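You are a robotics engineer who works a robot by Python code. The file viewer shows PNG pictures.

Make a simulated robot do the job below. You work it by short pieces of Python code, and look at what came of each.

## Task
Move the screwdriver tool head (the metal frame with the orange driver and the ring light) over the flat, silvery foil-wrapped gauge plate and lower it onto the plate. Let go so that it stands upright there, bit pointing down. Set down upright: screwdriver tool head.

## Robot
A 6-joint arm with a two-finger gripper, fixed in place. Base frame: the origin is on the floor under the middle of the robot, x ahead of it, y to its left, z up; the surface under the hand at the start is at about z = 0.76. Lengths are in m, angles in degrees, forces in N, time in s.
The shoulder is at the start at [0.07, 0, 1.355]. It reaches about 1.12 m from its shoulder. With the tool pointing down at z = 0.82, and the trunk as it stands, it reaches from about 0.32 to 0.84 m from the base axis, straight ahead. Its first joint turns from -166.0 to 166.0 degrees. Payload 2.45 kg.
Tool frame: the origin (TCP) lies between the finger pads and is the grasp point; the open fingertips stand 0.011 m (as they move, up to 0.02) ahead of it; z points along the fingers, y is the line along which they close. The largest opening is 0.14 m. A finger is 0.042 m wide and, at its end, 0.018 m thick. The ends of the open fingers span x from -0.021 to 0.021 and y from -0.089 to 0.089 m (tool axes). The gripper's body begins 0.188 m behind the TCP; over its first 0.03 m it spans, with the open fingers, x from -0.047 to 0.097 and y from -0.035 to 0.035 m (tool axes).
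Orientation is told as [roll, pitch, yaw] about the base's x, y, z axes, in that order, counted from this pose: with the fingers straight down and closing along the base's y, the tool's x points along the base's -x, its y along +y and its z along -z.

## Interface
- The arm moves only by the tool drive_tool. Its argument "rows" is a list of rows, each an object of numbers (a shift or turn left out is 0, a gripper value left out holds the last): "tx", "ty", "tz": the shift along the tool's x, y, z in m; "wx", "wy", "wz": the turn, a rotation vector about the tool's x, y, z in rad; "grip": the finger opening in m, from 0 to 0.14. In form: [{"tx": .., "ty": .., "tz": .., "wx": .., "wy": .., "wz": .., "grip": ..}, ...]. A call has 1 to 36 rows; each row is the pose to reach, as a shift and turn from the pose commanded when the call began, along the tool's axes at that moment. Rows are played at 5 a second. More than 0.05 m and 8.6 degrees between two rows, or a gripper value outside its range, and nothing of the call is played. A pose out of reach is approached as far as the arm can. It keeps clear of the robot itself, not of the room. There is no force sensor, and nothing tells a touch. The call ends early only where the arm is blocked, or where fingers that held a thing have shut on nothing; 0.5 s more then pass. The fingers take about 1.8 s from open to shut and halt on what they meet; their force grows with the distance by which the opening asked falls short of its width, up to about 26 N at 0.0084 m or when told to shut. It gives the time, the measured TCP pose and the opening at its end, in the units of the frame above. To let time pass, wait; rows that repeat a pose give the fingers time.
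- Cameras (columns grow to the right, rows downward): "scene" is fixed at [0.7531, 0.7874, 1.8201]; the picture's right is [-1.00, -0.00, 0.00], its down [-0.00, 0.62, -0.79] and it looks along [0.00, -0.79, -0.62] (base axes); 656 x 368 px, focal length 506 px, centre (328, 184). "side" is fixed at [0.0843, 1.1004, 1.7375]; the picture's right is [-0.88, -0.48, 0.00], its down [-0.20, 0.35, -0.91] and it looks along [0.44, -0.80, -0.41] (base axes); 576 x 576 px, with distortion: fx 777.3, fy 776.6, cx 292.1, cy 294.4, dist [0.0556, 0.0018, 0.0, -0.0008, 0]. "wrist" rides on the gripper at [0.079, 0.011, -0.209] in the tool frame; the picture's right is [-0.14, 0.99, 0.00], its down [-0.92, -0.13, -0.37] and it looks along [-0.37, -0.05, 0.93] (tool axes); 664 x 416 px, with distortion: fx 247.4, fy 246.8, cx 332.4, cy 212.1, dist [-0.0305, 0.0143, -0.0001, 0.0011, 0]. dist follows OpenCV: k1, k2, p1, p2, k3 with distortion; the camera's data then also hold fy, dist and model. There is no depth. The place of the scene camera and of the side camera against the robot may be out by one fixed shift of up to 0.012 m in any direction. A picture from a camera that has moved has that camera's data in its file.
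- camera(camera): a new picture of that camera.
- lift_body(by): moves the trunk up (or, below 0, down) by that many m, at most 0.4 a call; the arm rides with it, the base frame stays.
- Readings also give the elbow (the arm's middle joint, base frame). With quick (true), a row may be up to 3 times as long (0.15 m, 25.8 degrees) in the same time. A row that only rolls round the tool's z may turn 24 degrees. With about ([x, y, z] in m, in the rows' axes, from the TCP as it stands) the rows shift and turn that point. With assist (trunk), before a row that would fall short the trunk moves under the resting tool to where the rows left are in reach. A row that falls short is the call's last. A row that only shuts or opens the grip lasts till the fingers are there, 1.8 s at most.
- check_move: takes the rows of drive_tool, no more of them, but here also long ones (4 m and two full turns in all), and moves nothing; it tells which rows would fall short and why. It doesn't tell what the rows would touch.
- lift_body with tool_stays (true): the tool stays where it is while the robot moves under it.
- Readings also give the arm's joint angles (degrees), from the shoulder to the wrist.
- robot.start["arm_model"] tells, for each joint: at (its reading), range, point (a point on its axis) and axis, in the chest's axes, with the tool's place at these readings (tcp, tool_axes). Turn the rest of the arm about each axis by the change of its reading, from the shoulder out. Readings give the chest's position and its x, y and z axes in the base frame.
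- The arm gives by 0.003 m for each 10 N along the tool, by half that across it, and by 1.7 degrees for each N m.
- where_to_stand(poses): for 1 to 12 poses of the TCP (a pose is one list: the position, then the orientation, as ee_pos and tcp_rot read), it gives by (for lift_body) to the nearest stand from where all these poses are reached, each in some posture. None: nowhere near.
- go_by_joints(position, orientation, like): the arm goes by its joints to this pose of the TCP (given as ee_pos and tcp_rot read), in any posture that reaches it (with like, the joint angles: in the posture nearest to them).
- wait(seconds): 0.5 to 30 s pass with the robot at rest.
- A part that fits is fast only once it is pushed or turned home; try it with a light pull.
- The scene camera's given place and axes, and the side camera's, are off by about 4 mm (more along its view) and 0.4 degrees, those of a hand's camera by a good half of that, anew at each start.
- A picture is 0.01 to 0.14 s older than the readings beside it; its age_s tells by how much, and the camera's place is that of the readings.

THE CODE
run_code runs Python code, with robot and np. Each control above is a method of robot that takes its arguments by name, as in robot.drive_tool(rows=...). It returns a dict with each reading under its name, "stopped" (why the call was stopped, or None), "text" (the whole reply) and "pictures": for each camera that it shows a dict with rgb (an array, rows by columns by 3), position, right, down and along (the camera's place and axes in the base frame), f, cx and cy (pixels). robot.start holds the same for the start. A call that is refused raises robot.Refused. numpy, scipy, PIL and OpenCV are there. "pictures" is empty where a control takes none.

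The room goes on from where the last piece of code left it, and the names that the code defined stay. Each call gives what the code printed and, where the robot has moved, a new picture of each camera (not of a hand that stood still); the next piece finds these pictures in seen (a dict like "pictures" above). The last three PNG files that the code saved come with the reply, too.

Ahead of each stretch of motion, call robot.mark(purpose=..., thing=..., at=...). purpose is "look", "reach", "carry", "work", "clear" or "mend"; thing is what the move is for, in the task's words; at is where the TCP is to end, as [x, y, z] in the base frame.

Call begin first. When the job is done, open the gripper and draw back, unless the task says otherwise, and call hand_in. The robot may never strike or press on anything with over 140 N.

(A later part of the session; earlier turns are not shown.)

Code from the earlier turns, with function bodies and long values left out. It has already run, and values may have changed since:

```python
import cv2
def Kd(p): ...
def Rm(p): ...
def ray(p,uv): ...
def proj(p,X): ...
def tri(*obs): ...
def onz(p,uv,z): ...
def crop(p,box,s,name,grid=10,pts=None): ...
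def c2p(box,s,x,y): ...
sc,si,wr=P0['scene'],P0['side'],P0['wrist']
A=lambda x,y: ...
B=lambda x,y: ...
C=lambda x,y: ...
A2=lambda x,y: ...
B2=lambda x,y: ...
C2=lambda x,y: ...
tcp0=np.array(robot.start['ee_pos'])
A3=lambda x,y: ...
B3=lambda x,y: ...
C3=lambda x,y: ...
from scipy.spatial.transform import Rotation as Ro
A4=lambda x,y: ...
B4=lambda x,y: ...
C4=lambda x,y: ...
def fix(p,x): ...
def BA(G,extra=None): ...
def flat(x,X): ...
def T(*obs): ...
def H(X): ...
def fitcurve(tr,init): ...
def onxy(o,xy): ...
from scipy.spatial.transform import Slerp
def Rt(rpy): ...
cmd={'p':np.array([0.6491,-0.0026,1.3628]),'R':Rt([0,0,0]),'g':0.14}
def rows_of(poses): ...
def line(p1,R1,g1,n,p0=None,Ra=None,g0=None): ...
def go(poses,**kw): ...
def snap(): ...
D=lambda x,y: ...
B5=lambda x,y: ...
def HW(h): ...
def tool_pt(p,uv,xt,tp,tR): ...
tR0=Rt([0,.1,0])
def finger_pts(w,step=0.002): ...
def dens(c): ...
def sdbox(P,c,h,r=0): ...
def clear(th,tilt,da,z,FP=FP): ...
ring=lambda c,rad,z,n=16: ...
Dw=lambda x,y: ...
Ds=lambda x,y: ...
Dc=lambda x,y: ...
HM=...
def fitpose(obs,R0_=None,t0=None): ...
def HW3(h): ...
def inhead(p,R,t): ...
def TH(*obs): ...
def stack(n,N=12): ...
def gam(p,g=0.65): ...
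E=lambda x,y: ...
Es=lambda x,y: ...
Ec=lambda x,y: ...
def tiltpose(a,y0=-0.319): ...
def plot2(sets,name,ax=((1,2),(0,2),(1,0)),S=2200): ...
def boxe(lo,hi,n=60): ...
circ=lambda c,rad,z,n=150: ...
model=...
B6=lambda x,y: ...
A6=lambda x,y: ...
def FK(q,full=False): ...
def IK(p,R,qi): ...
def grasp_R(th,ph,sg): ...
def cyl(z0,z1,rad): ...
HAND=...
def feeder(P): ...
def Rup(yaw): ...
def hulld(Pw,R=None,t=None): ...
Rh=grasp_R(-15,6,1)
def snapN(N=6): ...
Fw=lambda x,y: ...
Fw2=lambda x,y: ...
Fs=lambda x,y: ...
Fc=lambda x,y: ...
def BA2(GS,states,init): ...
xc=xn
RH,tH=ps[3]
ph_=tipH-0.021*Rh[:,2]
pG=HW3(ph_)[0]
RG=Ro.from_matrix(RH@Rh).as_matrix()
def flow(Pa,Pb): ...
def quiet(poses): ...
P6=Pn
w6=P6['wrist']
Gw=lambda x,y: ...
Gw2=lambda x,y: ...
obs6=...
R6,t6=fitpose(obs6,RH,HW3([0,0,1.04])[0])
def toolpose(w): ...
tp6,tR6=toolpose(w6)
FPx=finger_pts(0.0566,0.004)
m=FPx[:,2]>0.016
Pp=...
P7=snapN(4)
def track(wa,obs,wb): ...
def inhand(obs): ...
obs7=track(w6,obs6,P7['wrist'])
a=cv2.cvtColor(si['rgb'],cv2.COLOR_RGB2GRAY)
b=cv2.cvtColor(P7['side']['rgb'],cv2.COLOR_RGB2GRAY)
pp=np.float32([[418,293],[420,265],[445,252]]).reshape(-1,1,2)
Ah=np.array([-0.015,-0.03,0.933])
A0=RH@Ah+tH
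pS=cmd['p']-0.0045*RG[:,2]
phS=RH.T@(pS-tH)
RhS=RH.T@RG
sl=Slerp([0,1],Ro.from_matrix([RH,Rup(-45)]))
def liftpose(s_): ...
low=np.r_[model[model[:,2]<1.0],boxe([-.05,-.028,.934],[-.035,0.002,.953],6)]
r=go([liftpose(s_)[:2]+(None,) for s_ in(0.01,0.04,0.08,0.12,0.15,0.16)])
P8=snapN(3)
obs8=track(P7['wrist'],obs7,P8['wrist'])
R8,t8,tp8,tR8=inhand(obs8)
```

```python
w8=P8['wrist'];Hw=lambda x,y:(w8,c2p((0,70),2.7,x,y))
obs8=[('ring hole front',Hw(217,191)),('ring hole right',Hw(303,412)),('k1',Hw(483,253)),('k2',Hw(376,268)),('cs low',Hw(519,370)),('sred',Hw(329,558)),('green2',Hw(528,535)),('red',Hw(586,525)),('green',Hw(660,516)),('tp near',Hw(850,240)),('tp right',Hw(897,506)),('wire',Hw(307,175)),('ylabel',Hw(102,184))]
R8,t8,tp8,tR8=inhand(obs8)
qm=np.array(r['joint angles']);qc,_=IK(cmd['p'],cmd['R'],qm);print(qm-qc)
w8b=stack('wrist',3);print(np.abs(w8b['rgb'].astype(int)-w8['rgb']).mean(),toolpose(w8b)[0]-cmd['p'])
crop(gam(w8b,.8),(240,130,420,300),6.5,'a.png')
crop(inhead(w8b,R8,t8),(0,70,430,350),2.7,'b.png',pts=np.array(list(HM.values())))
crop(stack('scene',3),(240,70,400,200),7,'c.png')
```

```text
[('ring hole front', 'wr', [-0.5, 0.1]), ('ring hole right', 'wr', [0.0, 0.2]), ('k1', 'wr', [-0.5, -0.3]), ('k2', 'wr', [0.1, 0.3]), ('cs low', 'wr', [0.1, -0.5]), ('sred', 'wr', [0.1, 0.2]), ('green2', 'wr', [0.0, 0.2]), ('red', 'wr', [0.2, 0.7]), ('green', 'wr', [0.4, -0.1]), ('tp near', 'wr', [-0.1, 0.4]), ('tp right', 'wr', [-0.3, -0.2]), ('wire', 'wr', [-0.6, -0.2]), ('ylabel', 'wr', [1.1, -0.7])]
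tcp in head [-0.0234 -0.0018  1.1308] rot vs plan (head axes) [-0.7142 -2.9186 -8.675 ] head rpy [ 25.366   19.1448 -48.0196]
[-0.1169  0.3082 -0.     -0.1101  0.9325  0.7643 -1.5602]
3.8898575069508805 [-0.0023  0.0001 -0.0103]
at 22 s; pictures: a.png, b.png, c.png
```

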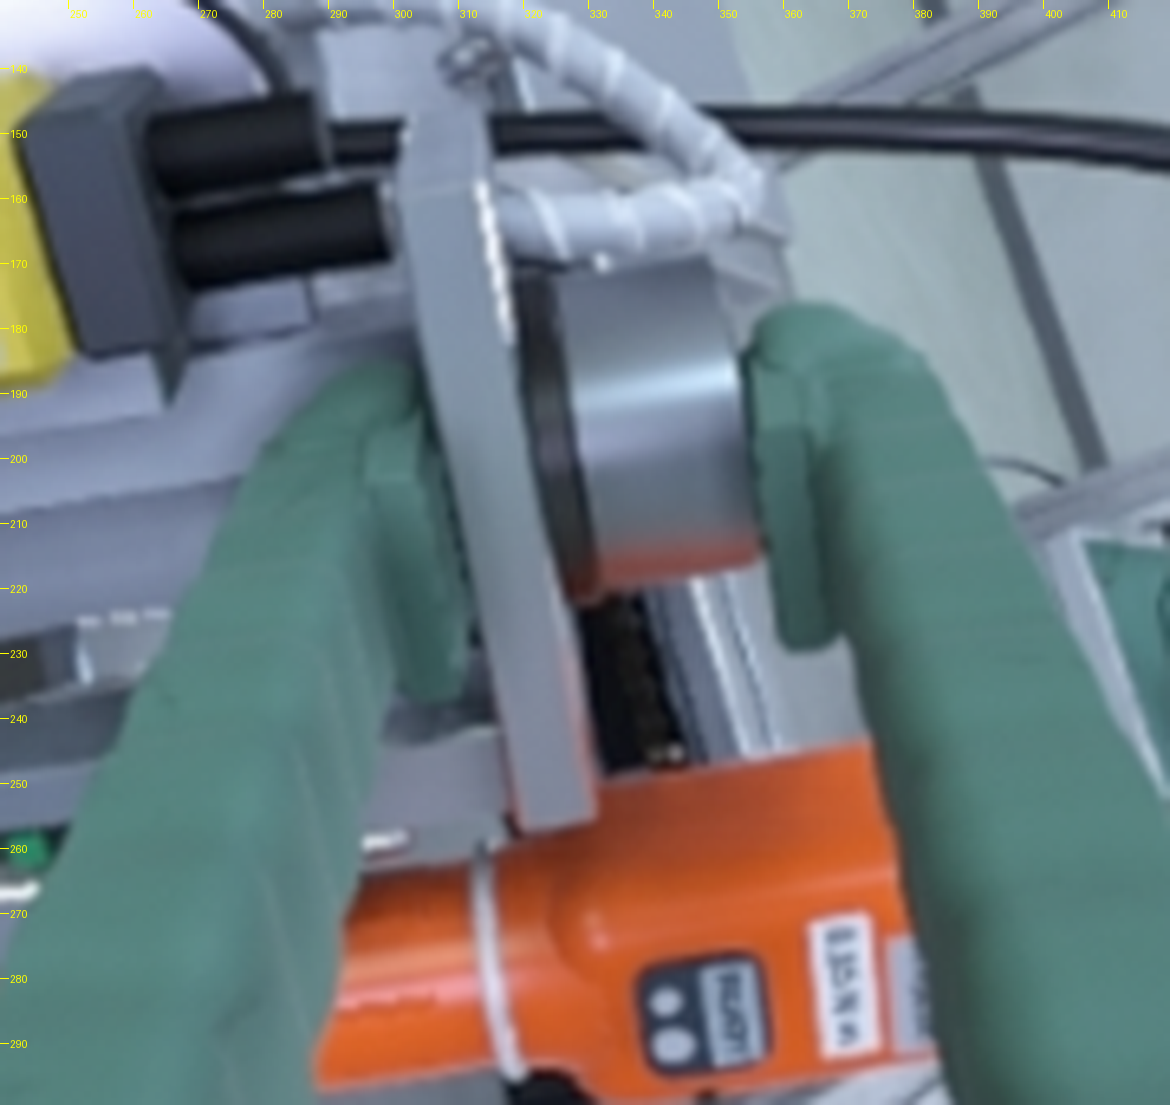

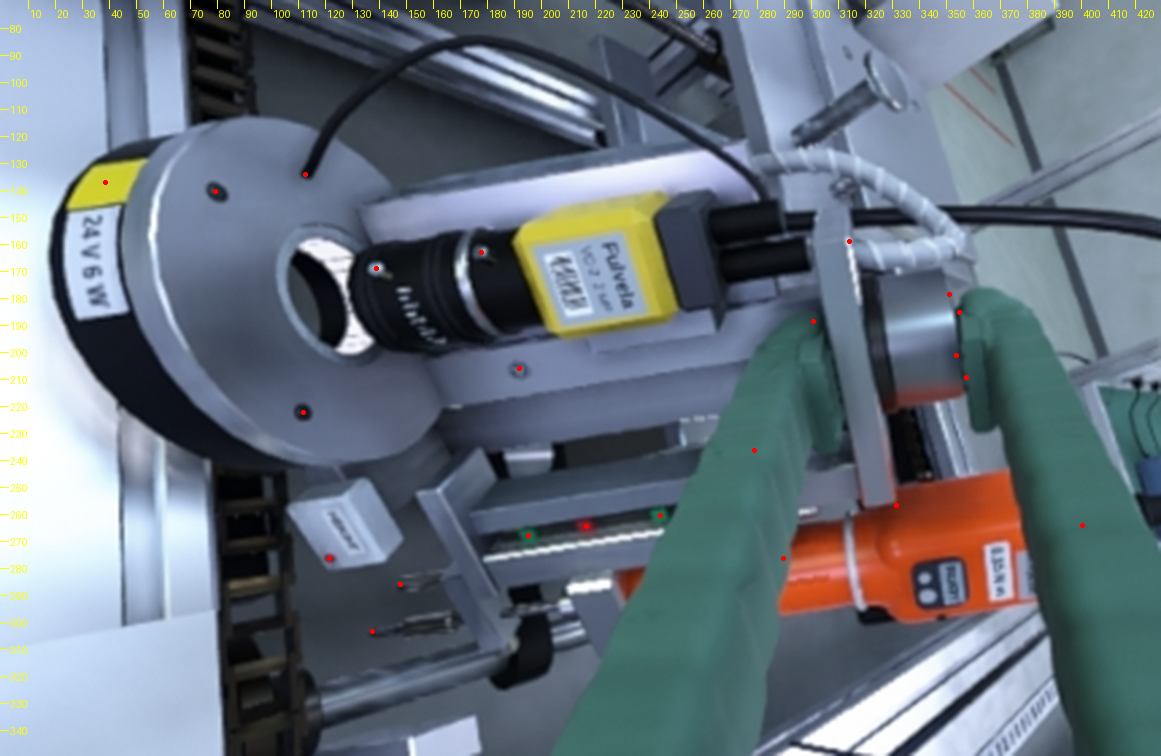

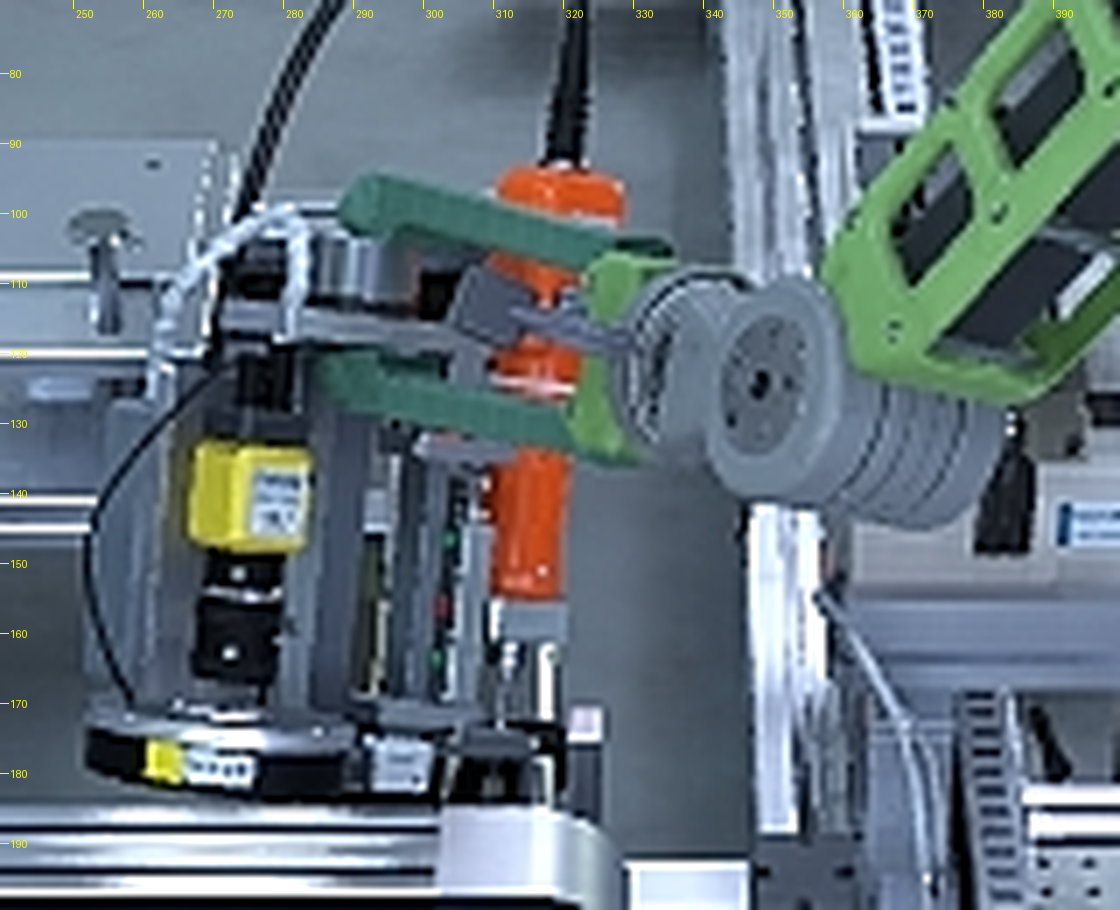

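```python
def envc(Rk,tk):
    Q=low@Rk.T+tk
    return 'rail %.3f chain %.3f post %.3f belt %.3f'%(sdbox(Q,[1,-.265,.9],[.25,.054,.033]).min(),sdbox(Q,[1,-.33,.89],[.25,.01,.03]).min(),sdbox(Q,[.77,-.367,.88],[.009,.012,.057]).min(),sdbox(Q,[.82,-.425,.85],[.07,.01,.05]).min())
print(envc(R8,t8),'bit',R8@HM['bit']+t8,'ring',R8@[-.014,.052,.933]+t8)
# commanded tool pose in the head's axes (holds the sag)
phC=R8.T@(cmd['p']-t8);RhC=R8.T@cmd['R']
Bh=HM['bit'];B0=R8@Bh+t8
Rend=Rup(-48)@Ro.from_euler('y',-2,degrees=True).as_matrix()
sl=Slerp([0,1],Ro.from_matrix([R8,Rend]))
path=[];N=14;sm=lambda s:(lambda s:s*s*(3-2*s))(min(1,max(0,s)))
for i in range(1,N+1):
    a=sm(i/9);z=sm(i/N)
    Rk=sl(a).as_matrix();Bk=B0+np.array([0.0,0.0,0.06*a+0.075*z]);tk=Bk-Rk@Bh
    path.append((Rk@phC+tk,Ro.from_matrix(Rk@RhC).as_matrix(),None))
    print(i,path[-1][0],Bk,envc(Rk,tk),round(np.degrees(np.arccos(Rk[2,2])),1))
print(robot.check_move(rows=rows_of(path))['text'])
```

```text
rail 0.006 chain 0.004 post 0.034 belt 0.005 bit [ 0.8147 -0.3821  0.8487] ring [ 0.9174 -0.3305  0.94  ]
1 [ 0.8497 -0.4461  1.1048] [ 0.8147 -0.3821  0.8518] rail 0.006 chain 0.005 post 0.034 belt 0.007 30.3
2 [ 0.852  -0.4327  1.1161] [ 0.8147 -0.3821  0.8604] rail 0.009 chain 0.009 post 0.034 belt 0.014 27.3
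3 [ 0.8552 -0.4131  1.1314] [ 0.8147 -0.3821  0.8731] rail 0.012 chain 0.016 post 0.034 belt 0.023 22.9
4 [ 0.8589 -0.3896  1.148 ] [ 0.8147 -0.3821  0.8886] rail 0.019 chain 0.026 post 0.034 belt 0.031 17.8
5 [ 0.8625 -0.3648  1.1639] [ 0.8147 -0.3821  0.9055] rail 0.028 chain 0.037 post 0.034 belt 0.036 12.4
6 [ 0.8656 -0.3414  1.1778] [ 0.8147 -0.3821  0.9226] rail 0.039 chain 0.037 post 0.035 belt 0.042 7.4
7 [ 0.868  -0.3219  1.1893] [ 0.8147 -0.3821  0.9386] rail 0.050 chain 0.042 post 0.035 belt 0.053 3.2
8 [ 0.8695 -0.3087  1.199 ] [ 0.8147 -0.3821  0.9521] rail 0.059 chain 0.049 post 0.039 belt 0.063 1.5
9 [ 0.87   -0.3038  1.207 ] [ 0.8147 -0.3821  0.9618] rail 0.065 chain 0.056 post 0.043 belt 0.072 2.0
10 [ 0.87   -0.3038  1.214 ] [ 0.8147 -0.3821  0.9688] rail 0.068 chain 0.061 post 0.048 belt 0.078 2.0
11 [ 0.87   -0.3038  1.22  ] [ 0.8147 -0.3821  0.9748] rail 0.071 chain 0.066 post 0.052 belt 0.083 2.0
12 [ 0.87   -0.3038  1.2247] [ 0.8147 -0.3821  0.9795] rail 0.074 chain 0.070 post 0.056 belt 0.087 2.0
13 [ 0.87   -0.3038  1.2278] [ 0.8147 -0.3821  0.9826] rail 0.076 chain 0.073 post 0.058 belt 0.090 2.0
14 [ 0.87   -0.3038  1.2289] [ 0.8147 -0.3821  0.9837] rail 0.077 chain 0.074 post 0.059 belt 0.091 2.0
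every row is in reach
at 22 s; pictures: scene, wrist, side
```

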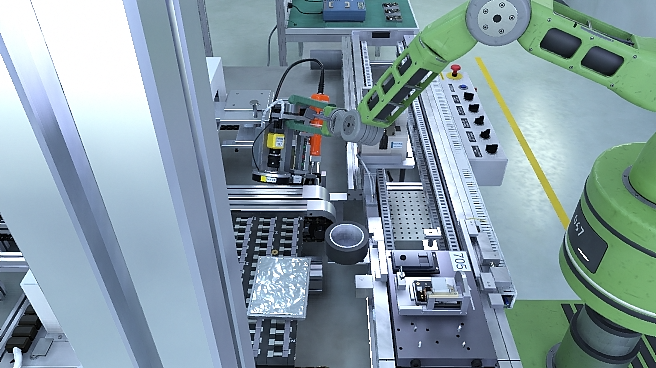

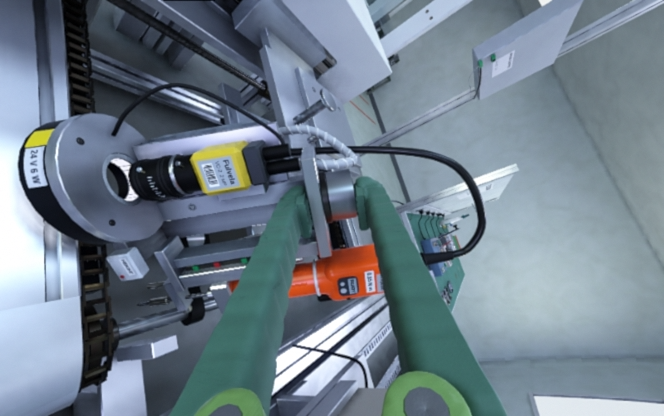

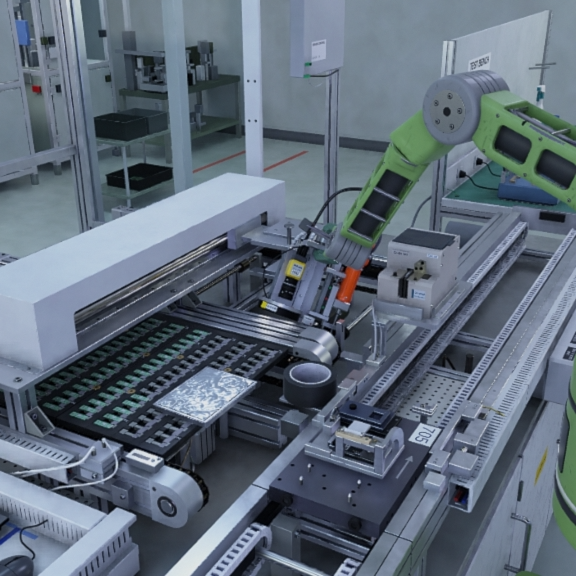

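```python
robot.mark(purpose="mend",thing="screwdriver tool head",at=path[-1][0].tolist())
r=go(path)
P9=snapN(2)
def track(wa,obs,wb,rad=7,sr=22):
    a=wa['rgb'].astype(np.float32);b=wb['rgb'].astype(np.float32);o=[]
    for k,(_,uv) in obs:
        t=cv2.getRectSubPix(a,(2*rad+1,)*2,tuple(map(float,uv)));S_=cv2.getRectSubPix(b,(2*(rad+sr)+1,)*2,tuple(map(float,uv)))
        m=cv2.matchTemplate(S_,t,cv2.TM_CCOEFF_NORMED);y,x=np.unravel_index(m[1:-1,1:-1].argmax(),m[1:-1,1:-1].shape);y+=1;x+=1
        dx=.5*(m[y,x-1]-m[y,x+1])/(m[y,x-1]-2*m[y,x]+m[y,x+1]);dy=.5*(m[y-1,x]-m[y+1,x])/(m[y-1,x]-2*m[y,x]+m[y+1,x])
        if m[y,x]>0.7:o.append((k,(wb,(uv[0]+x-sr+float(dx),uv[1]+y-sr+float(dy)))))
    return o
obs9=track(w8,obs8,P9['wrist']);R9,t9,tp9,tR9=inhand(obs9)
print('deflection',tp9-cmd['p'],np.degrees(Ro.from_matrix(tR9@cmd['R'].T).as_rotvec()))
crop(inhead(P9['wrist'],R9,t9),(0,70,430,350),2.7,'a.png',pts=np.array(list(HM.values())))
crop(P9['side'],(220,150,400,360),5.5,'b.png')
crop(P9['scene'],(230,60,350,220),7,'c.png')
```

```text
time_s: 26.2
ee_pos: [0.8682, -0.3047, 1.2304]
tcp_rot: [95.7, 1.4, -143.7]
opening: 0.0419
joint angles: [4.4, 62.3, 0.0, 88.2, 51.0, -76.7, 68.8]
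elbow: [0.4589, -0.0304, 1.5136]
joints allow a turn about the tool's z of: [100.0, -240.0]
trunk travel left (down, up): [-0.165, 0.065]
chest position: [0.0409, 0.0001, 1.3552]
chest axes: [[1.0, 0.0, -0.001], [0.0, 1.0, 0.0004], [0.001, -0.0004, 1.0]]
stopped None cmd [ 0.87   -0.3038  1.2289]
[('ring hole front', 'wr', [-0.1, 0.1]), ('ring hole right', 'wr', [-0.3, 0.1]), ('k1', 'wr', [-0.6, -0.6]), ('k2', 'wr', [-0.4, -0.2]), ('cs low', 'wr', [0.2, -0.0]), ('sred', 'wr', [-0.3, 0.6]), ('green2', 'wr', [0.1, -0.3]), ('red', 'wr', [0.3, 0.4]), ('green', 'wr', [1.8, -0.7]), ('tp near', 'wr', [-0.1, 1.7]), ('tp right', 'wr', [-0.1, -0.2]), ('wire', 'wr', [-0.4, 0.3]), ('ylabel', 'wr', [1.0, -0.5])]
tcp in head [-0.0234 -0.0008  1.1309] rot vs plan (head axes) [-1.2099 -4.0054 -8.2329] head rpy [  0.5775  -4.1081 -46.8255]
deflection [-0.002  -0.0014  0.0022] [ 0.2282 -0.0288  0.1578]
at 26 s; pictures: scene, wrist, side, a.png, b.png, c.png
```

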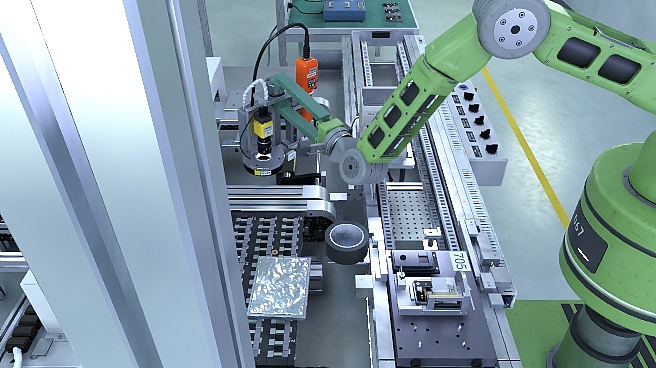

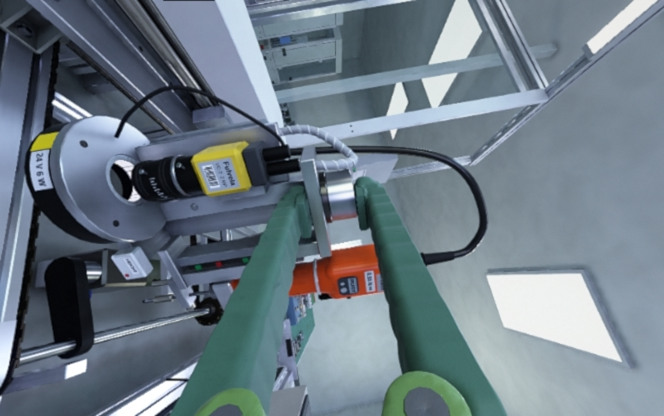

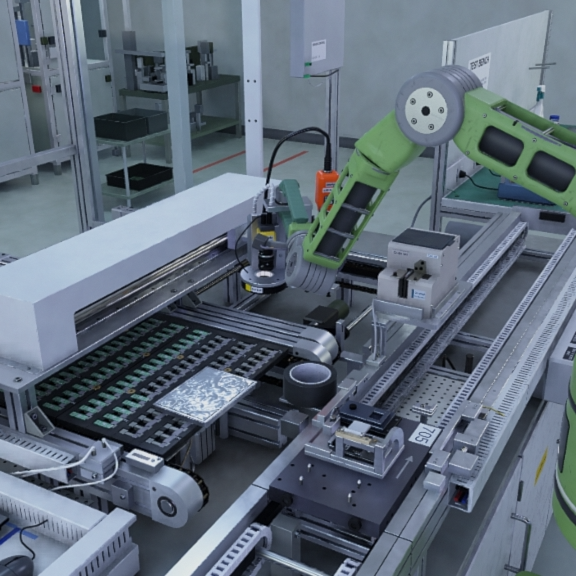

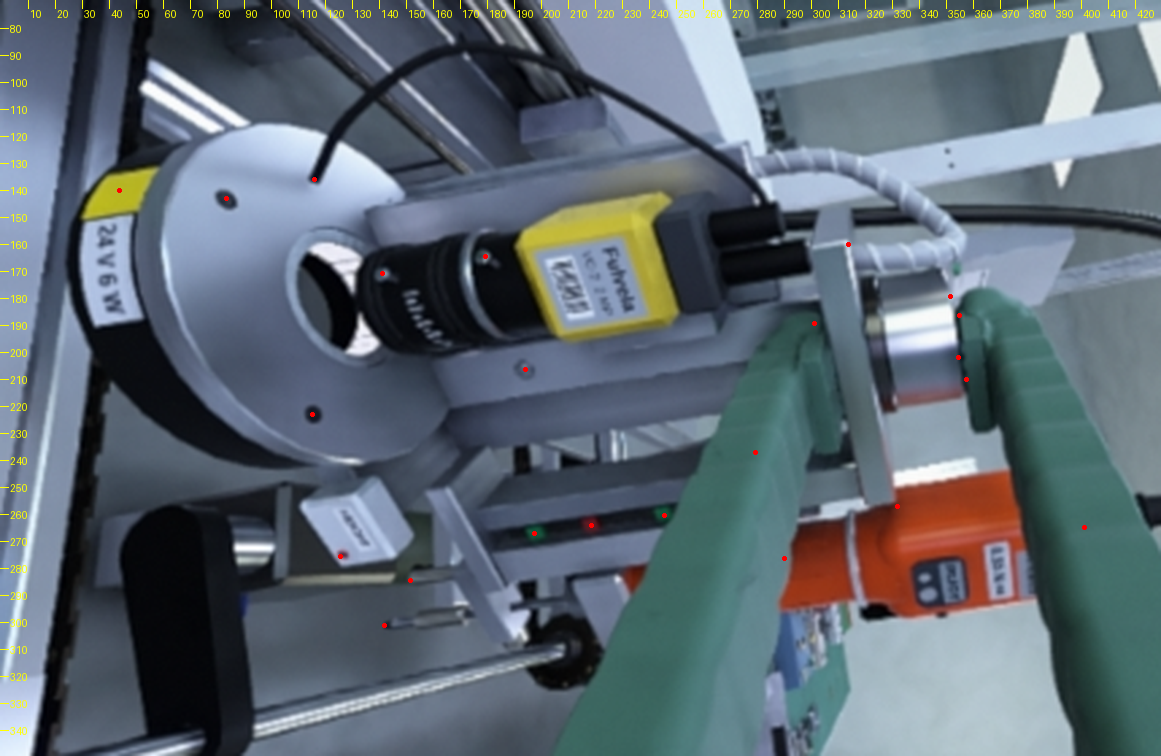

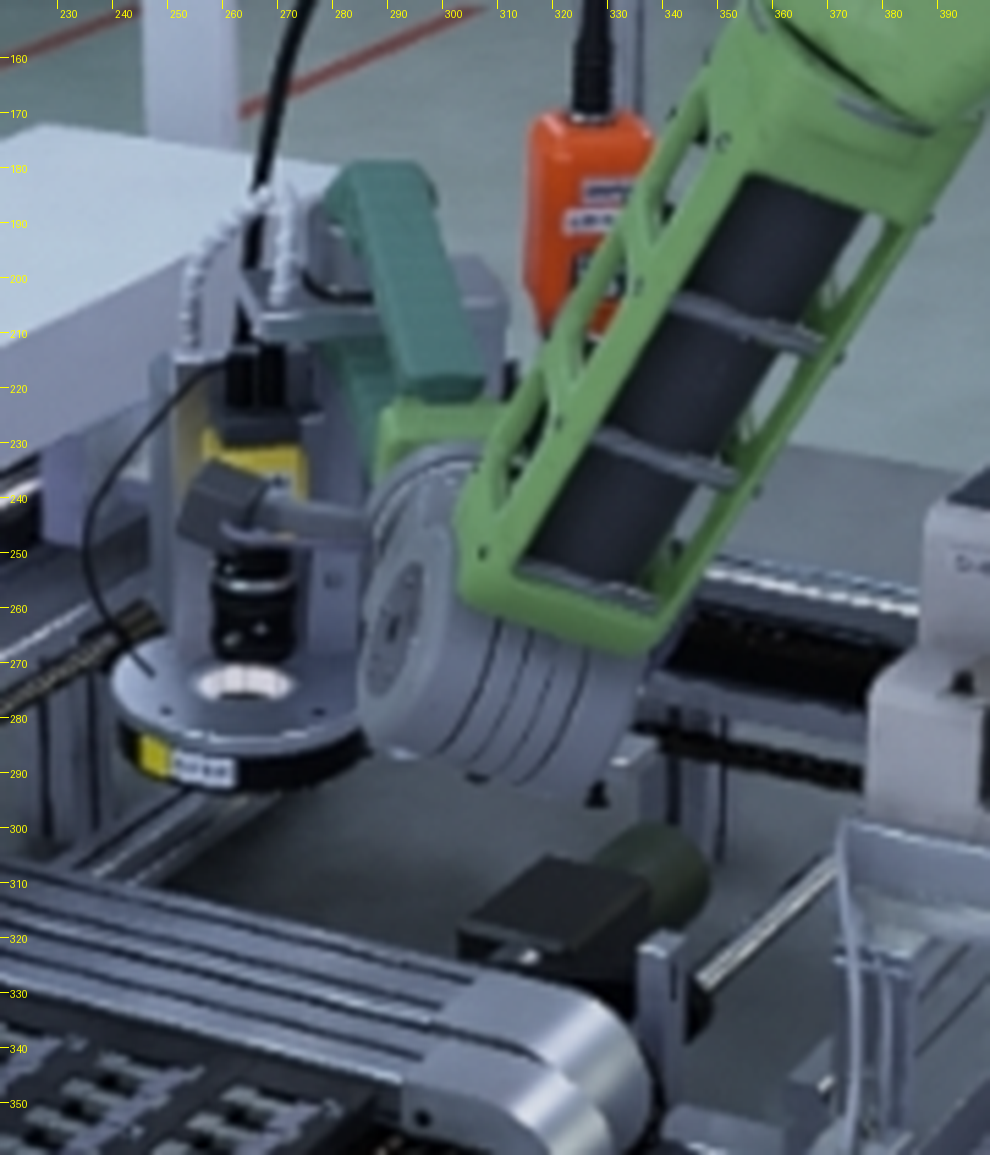

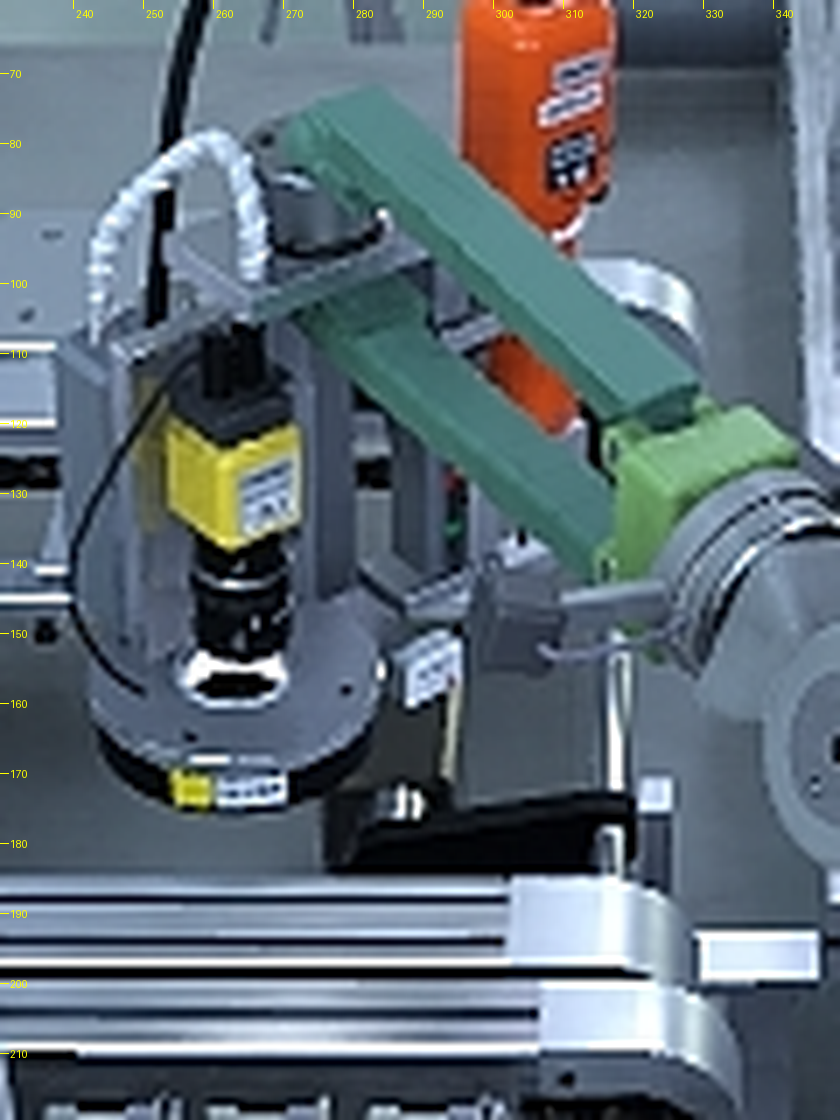

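```python
# beam under the plate's near edge, tray edge
print('beam end',[onz(fix(sc,xc),c2p((235,240),9,783,326),z) for z in(.82,.84,.86,.88)])
print('beam side',[onz(fix(si,xc),c2p((140,340),7,965,570),z) for z in(.82,.84,.86,.88)])
print('beam wrist',[onz(fix(wr,xc),(320,205),z) for z in(.82,.84,.86,.88)])
print('tray edge',onz(fix(sc,xc),c2p((235,240),9,562,780),.926),onz(fix(wr,xc),c2p((310,180),9,100,290),.926))
print('block',T(A4(178,590),B4(117,357),C4(578,762)))
ph9=R9.T@(tp9-t9);Rh9=R9.T@tR9
Rpl=Rup(-55);tpl=np.array([0.839,0.030,0.9367-0.9305])
pP=Rpl@ph9+tpl;RP=Ro.from_matrix(Rpl@Rh9).as_matrix()
print('place',pP,'bit',Rpl@HM['bit']+tpl,'nozzle',Rpl@HM['nozzle']+tpl,'ring',Rpl@[-.014,.052,.93]+tpl)
N=20;sl=Slerp([0,1],Ro.from_matrix([cmd['R'],RP]));path=[];q=np.array(r['joint angles'])
for i in range(1,N+1):
    a=sm(i/16);z=sm((i-12)/8);p=cmd['p']+(pP-cmd['p'])*a;p[2]=cmd['p'][2]+(pP[2]+0.025-cmd['p'][2])*z
    R=sl(a).as_matrix();path.append((p,R,None));q,e=IK(p,R,q);print(p,p+R@Rh9.T@(HM['bit']-ph9),q.round(0))
print(robot.check_move(rows=rows_of(path+[(pP-[0,0,.01],RP,None),(pP-0.1*RP[:,2],RP,None)]))['text'])
crop(fix(sc,xc),(230,200,400,340),6,'a.png',pts=np.r_[circ((-.014,.052),.053,.93,40),[HM['bit'],HM['nozzle']]]@Rpl.T+tpl)
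crop(gam(fix(si,xc)),(140,330,340,480),5.5,'b.png',pts=np.r_[circ((-.014,.052),.053,.93,40),[HM['bit'],HM['nozzle']]]@Rpl.T+tpl)
```

```text
beam end [array([ 0.7701, -0.0828,  0.82  ]), array([ 0.7696, -0.0651,  0.84  ]), array([ 0.7692, -0.0475,  0.86  ]), array([ 0.7688, -0.0298,  0.88  ])]
beam side [array([ 0.7768, -0.0873,  0.82  ]), array([ 0.7614, -0.0609,  0.84  ]), array([ 0.7459, -0.0345,  0.86  ]), array([ 0.7305, -0.0081,  0.88  ])]
beam wrist [array([ 0.8356, -0.0718,  0.82  ]), array([ 0.8286, -0.0697,  0.84  ]), array([ 0.8215, -0.0676,  0.86  ]), array([ 0.8145, -0.0655,  0.88  ])]
tray edge [0.8168 0.1487 0.926 ] [ 0.8184 -0.0622  0.926 ]
block (array([0.6918, 0.048 , 0.9292]), [[0.3, 0.1], [-0.4, -0.1], [-0.2, -0.0]])
place [0.8249 0.0487 1.1371] bit [ 0.7584 -0.0109  0.8997] nozzle [0.7772 0.0077 0.9276] ring [0.8736 0.0713 0.9362]
[ 0.8695 -0.2998  1.2289] [ 0.825  -0.3796  0.9923] [  4.  63.  -0.  88.  51. -77.  68.]
[ 0.8681 -0.2887  1.2289] [ 0.8228 -0.3678  0.9923] [  3.  63.   0.  88.  53. -77.  68.]
[ 0.8659 -0.2713  1.2289] [ 0.8194 -0.3495  0.9922] [  1.  62.   0.  88.  55. -78.  67.]
[ 0.863  -0.2487  1.2289] [ 0.8151 -0.3258  0.9921] [ -1.  62.   0.  88.  57. -79.  67.]
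[ 0.8596 -0.2221  1.2289] [ 0.8099 -0.2976  0.992 ] [ -4.  62.   0.  88.  61. -80.  66.]
[ 0.8558 -0.1923  1.2289] [ 0.8042 -0.2662  0.9919] [ -7.  62.   0.  88.  64. -81.  64.]
[ 0.8517 -0.1604  1.2289] [ 0.798  -0.2325  0.9918] [-10.  62.   0.  87.  68. -82.  63.]
[ 0.8475 -0.1276  1.2289] [ 0.7917 -0.1977  0.9917] [-13.  62.   0.  86.  72. -83.  61.]
[ 0.8433 -0.0947  1.2289] [ 0.7855 -0.1629  0.9916] [-16.  63.   0.  84.  75. -85.  59.]
[ 0.8392 -0.0629  1.2289] [ 0.7794 -0.1292  0.9916] [-19.  63.   0.  82.  79. -86.  57.]
[ 0.8354 -0.0331  1.2289] [ 0.7738 -0.0977  0.9915] [-22.  64.   0.  80.  82. -87.  55.]
[ 0.832  -0.0064  1.2289] [ 0.7688 -0.0694  0.9915] [-24.  65.   0.  77.  84. -89.  53.]
[0.8291 0.0161 1.226 ] [ 0.7645 -0.0454  0.9886] [-26.  66.   0.  74.  86. -90.  51.]
[0.8269 0.0335 1.2185] [ 0.7613 -0.027   0.9811] [-27.  68.   0.  72.  88. -91.  50.]
[0.8254 0.0447 1.2078] [ 0.7592 -0.0151  0.9704] [-28.  70.   0.  70.  89. -91.  50.]
[0.8249 0.0487 1.1955] [ 0.7584 -0.0109  0.9581] [-29.  71.   0.  68.  89. -92.  50.]
[0.8249 0.0487 1.1832] [ 0.7584 -0.0109  0.9459] [-29.  73.  -0.  67.  89. -92.  50.]
[0.8249 0.0487 1.1725] [ 0.7584 -0.0109  0.9352] [-29.  74.  -0.  66.  89. -92.  51.]
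[0.8249 0.0487 1.165 ] [ 0.7584 -0.0109  0.9276] [-29.  75.  -0.  66.  89. -92.  51.]
[0.8249 0.0487 1.1621] [ 0.7584 -0.0109  0.9247] [-29.  75.  -0.  65.  89. -92.  51.]
every row is in reach
at 26 s; pictures: scene, wrist, side, a.png, b.png
```

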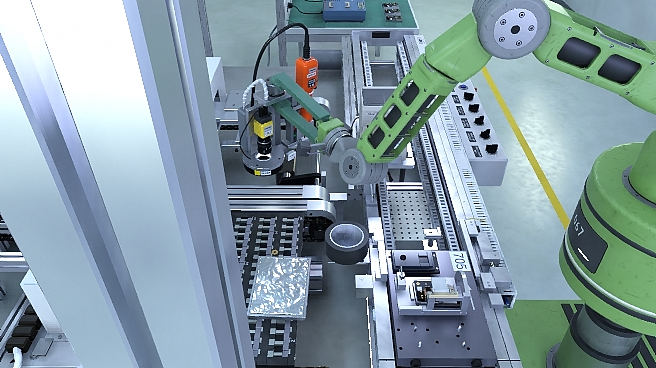

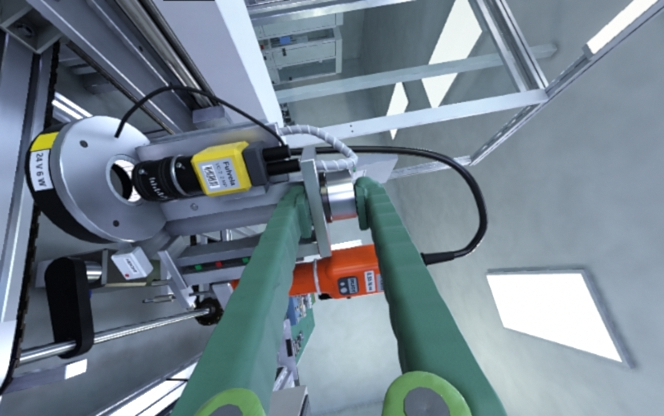

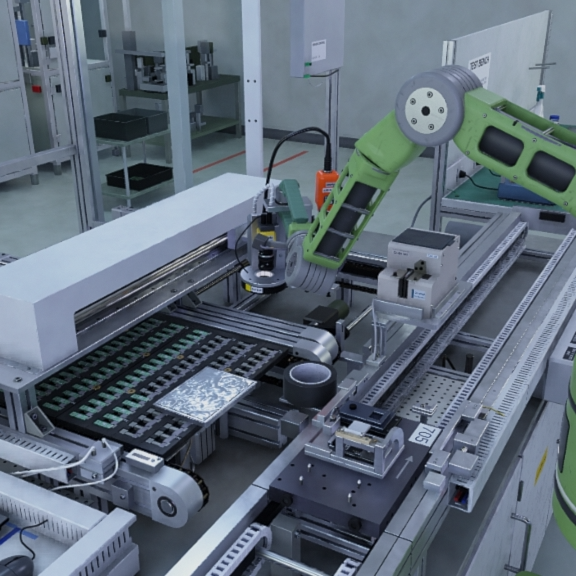

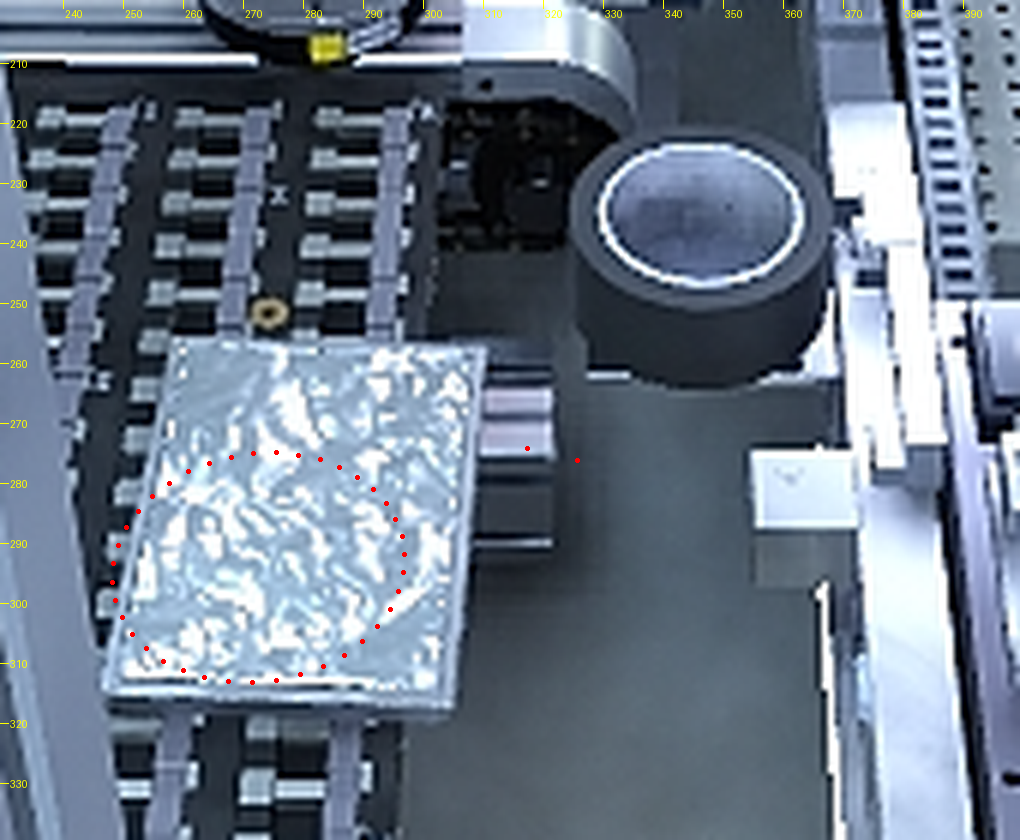

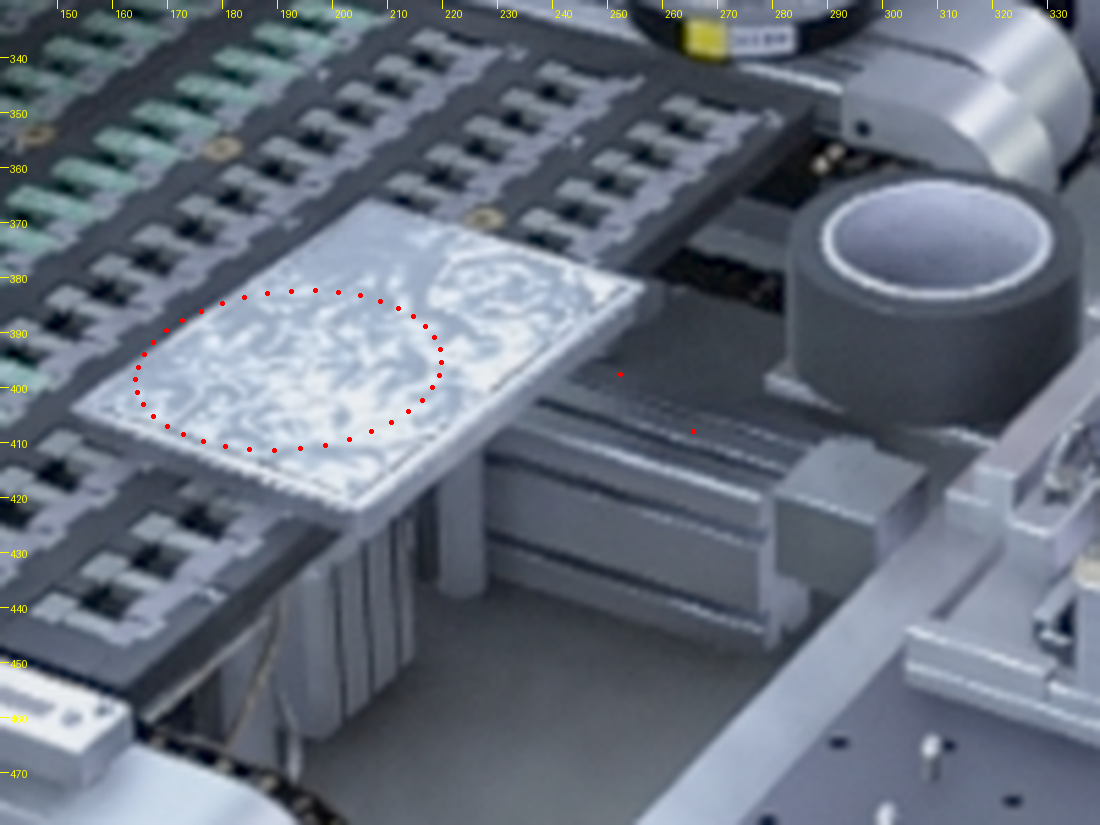

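```python
tpl=np.array([0.8355,0.025,0.0062]);pP=Rpl@ph9+tpl
path=[]
for i in range(1,N+1):
    a=sm(i/16);z=sm((i-12)/8);p=cmd['p']+(pP-cmd['p'])*a;p[2]=cmd['p'][2]+(pP[2]+0.02-cmd['p'][2])*z
    path.append((p,sl(a).as_matrix(),None))
robot.mark(purpose="carry",thing="screwdriver tool head",at=pP.tolist())
r=go(path)
P10=snapN(2)
obs10=track(w8,obs8,P10['wrist']);R10,t10,tp10,tR10=inhand(obs10)
print('deflection',tp10-cmd['p'],np.degrees(Ro.from_matrix(tR10@cmd['R'].T).as_rotvec()))
print('base',R10@[0,0,.9305]+t10,'nozzle',R10@HM['nozzle']+t10)
crop(inhead(P10['wrist'],R10,t10),(0,40,430,380),2.7,'a.png',pts=np.array(list(HM.values())))
crop(inhead(P10['side'],R10,t10),(130,200,330,440),4.8,'b.png',pts=np.array(list(HM.values())))
crop(inhead(P10['scene'],R10,t10),(225,130,365,330),5.5,'c.png',pts=np.array(list(HM.values())))
```

```text
time_s: 31.3
ee_pos: [0.8208, 0.0412, 1.1577]
tcp_rot: [91.8, 0.4, -151.9]
opening: 0.0419
joint angles: [-28.4, 74.5, 0.0, 67.4, 89.1, -91.6, 52.4]
elbow: [0.4336, 0.1981, 1.4278]
joints allow a turn about the tool's z of: [120.0, -220.0]
trunk travel left (down, up): [-0.165, 0.065]
chest position: [0.042, -0.0, 1.3546]
chest axes: [[1.0, 0.0, -0.0013], [0.0, 1.0, 0.0], [0.0013, 0.0, 1.0]]
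stopped None cmd [0.8214 0.0437 1.1571]
[('ring hole front', 'wr', [0.0, -0.1]), ('ring hole right', 'wr', [-0.9, 0.5]), ('k1', 'wr', [0.3, -0.7]), ('k2', 'wr', [-0.2, -0.3]), ('cs low', 'wr', [-0.8, 0.7]), ('sred', 'wr', [5.7, -5.2]), ('green2', 'wr', [8.9, -0.0]), ('red', 'wr', [-14.4, 3.5]), ('green', 'wr', [0.8, 0.1]), ('tp near', 'wr', [0.1, 0.6]), ('tp right', 'wr', [-0.2, -0.4]), ('wire', 'wr', [-0.6, 1.2]), ('ylabel', 'wr', [0.2, -0.8])]
tcp in head [-0.0255 -0.0008  1.1309] rot vs plan (head axes) [-0.9092 -2.4769 -9.6793] head rpy [  0.3301   1.7115 -56.3764]
deflection [-0.0015 -0.0035  0.0016] [ 0.2439 -0.0909  0.0536]
base [0.8324 0.0249 0.9576] nozzle [0.77   0.0043 0.9487]
at 31 s; pictures: scene, wrist, side, a.png, b.png, c.png
```

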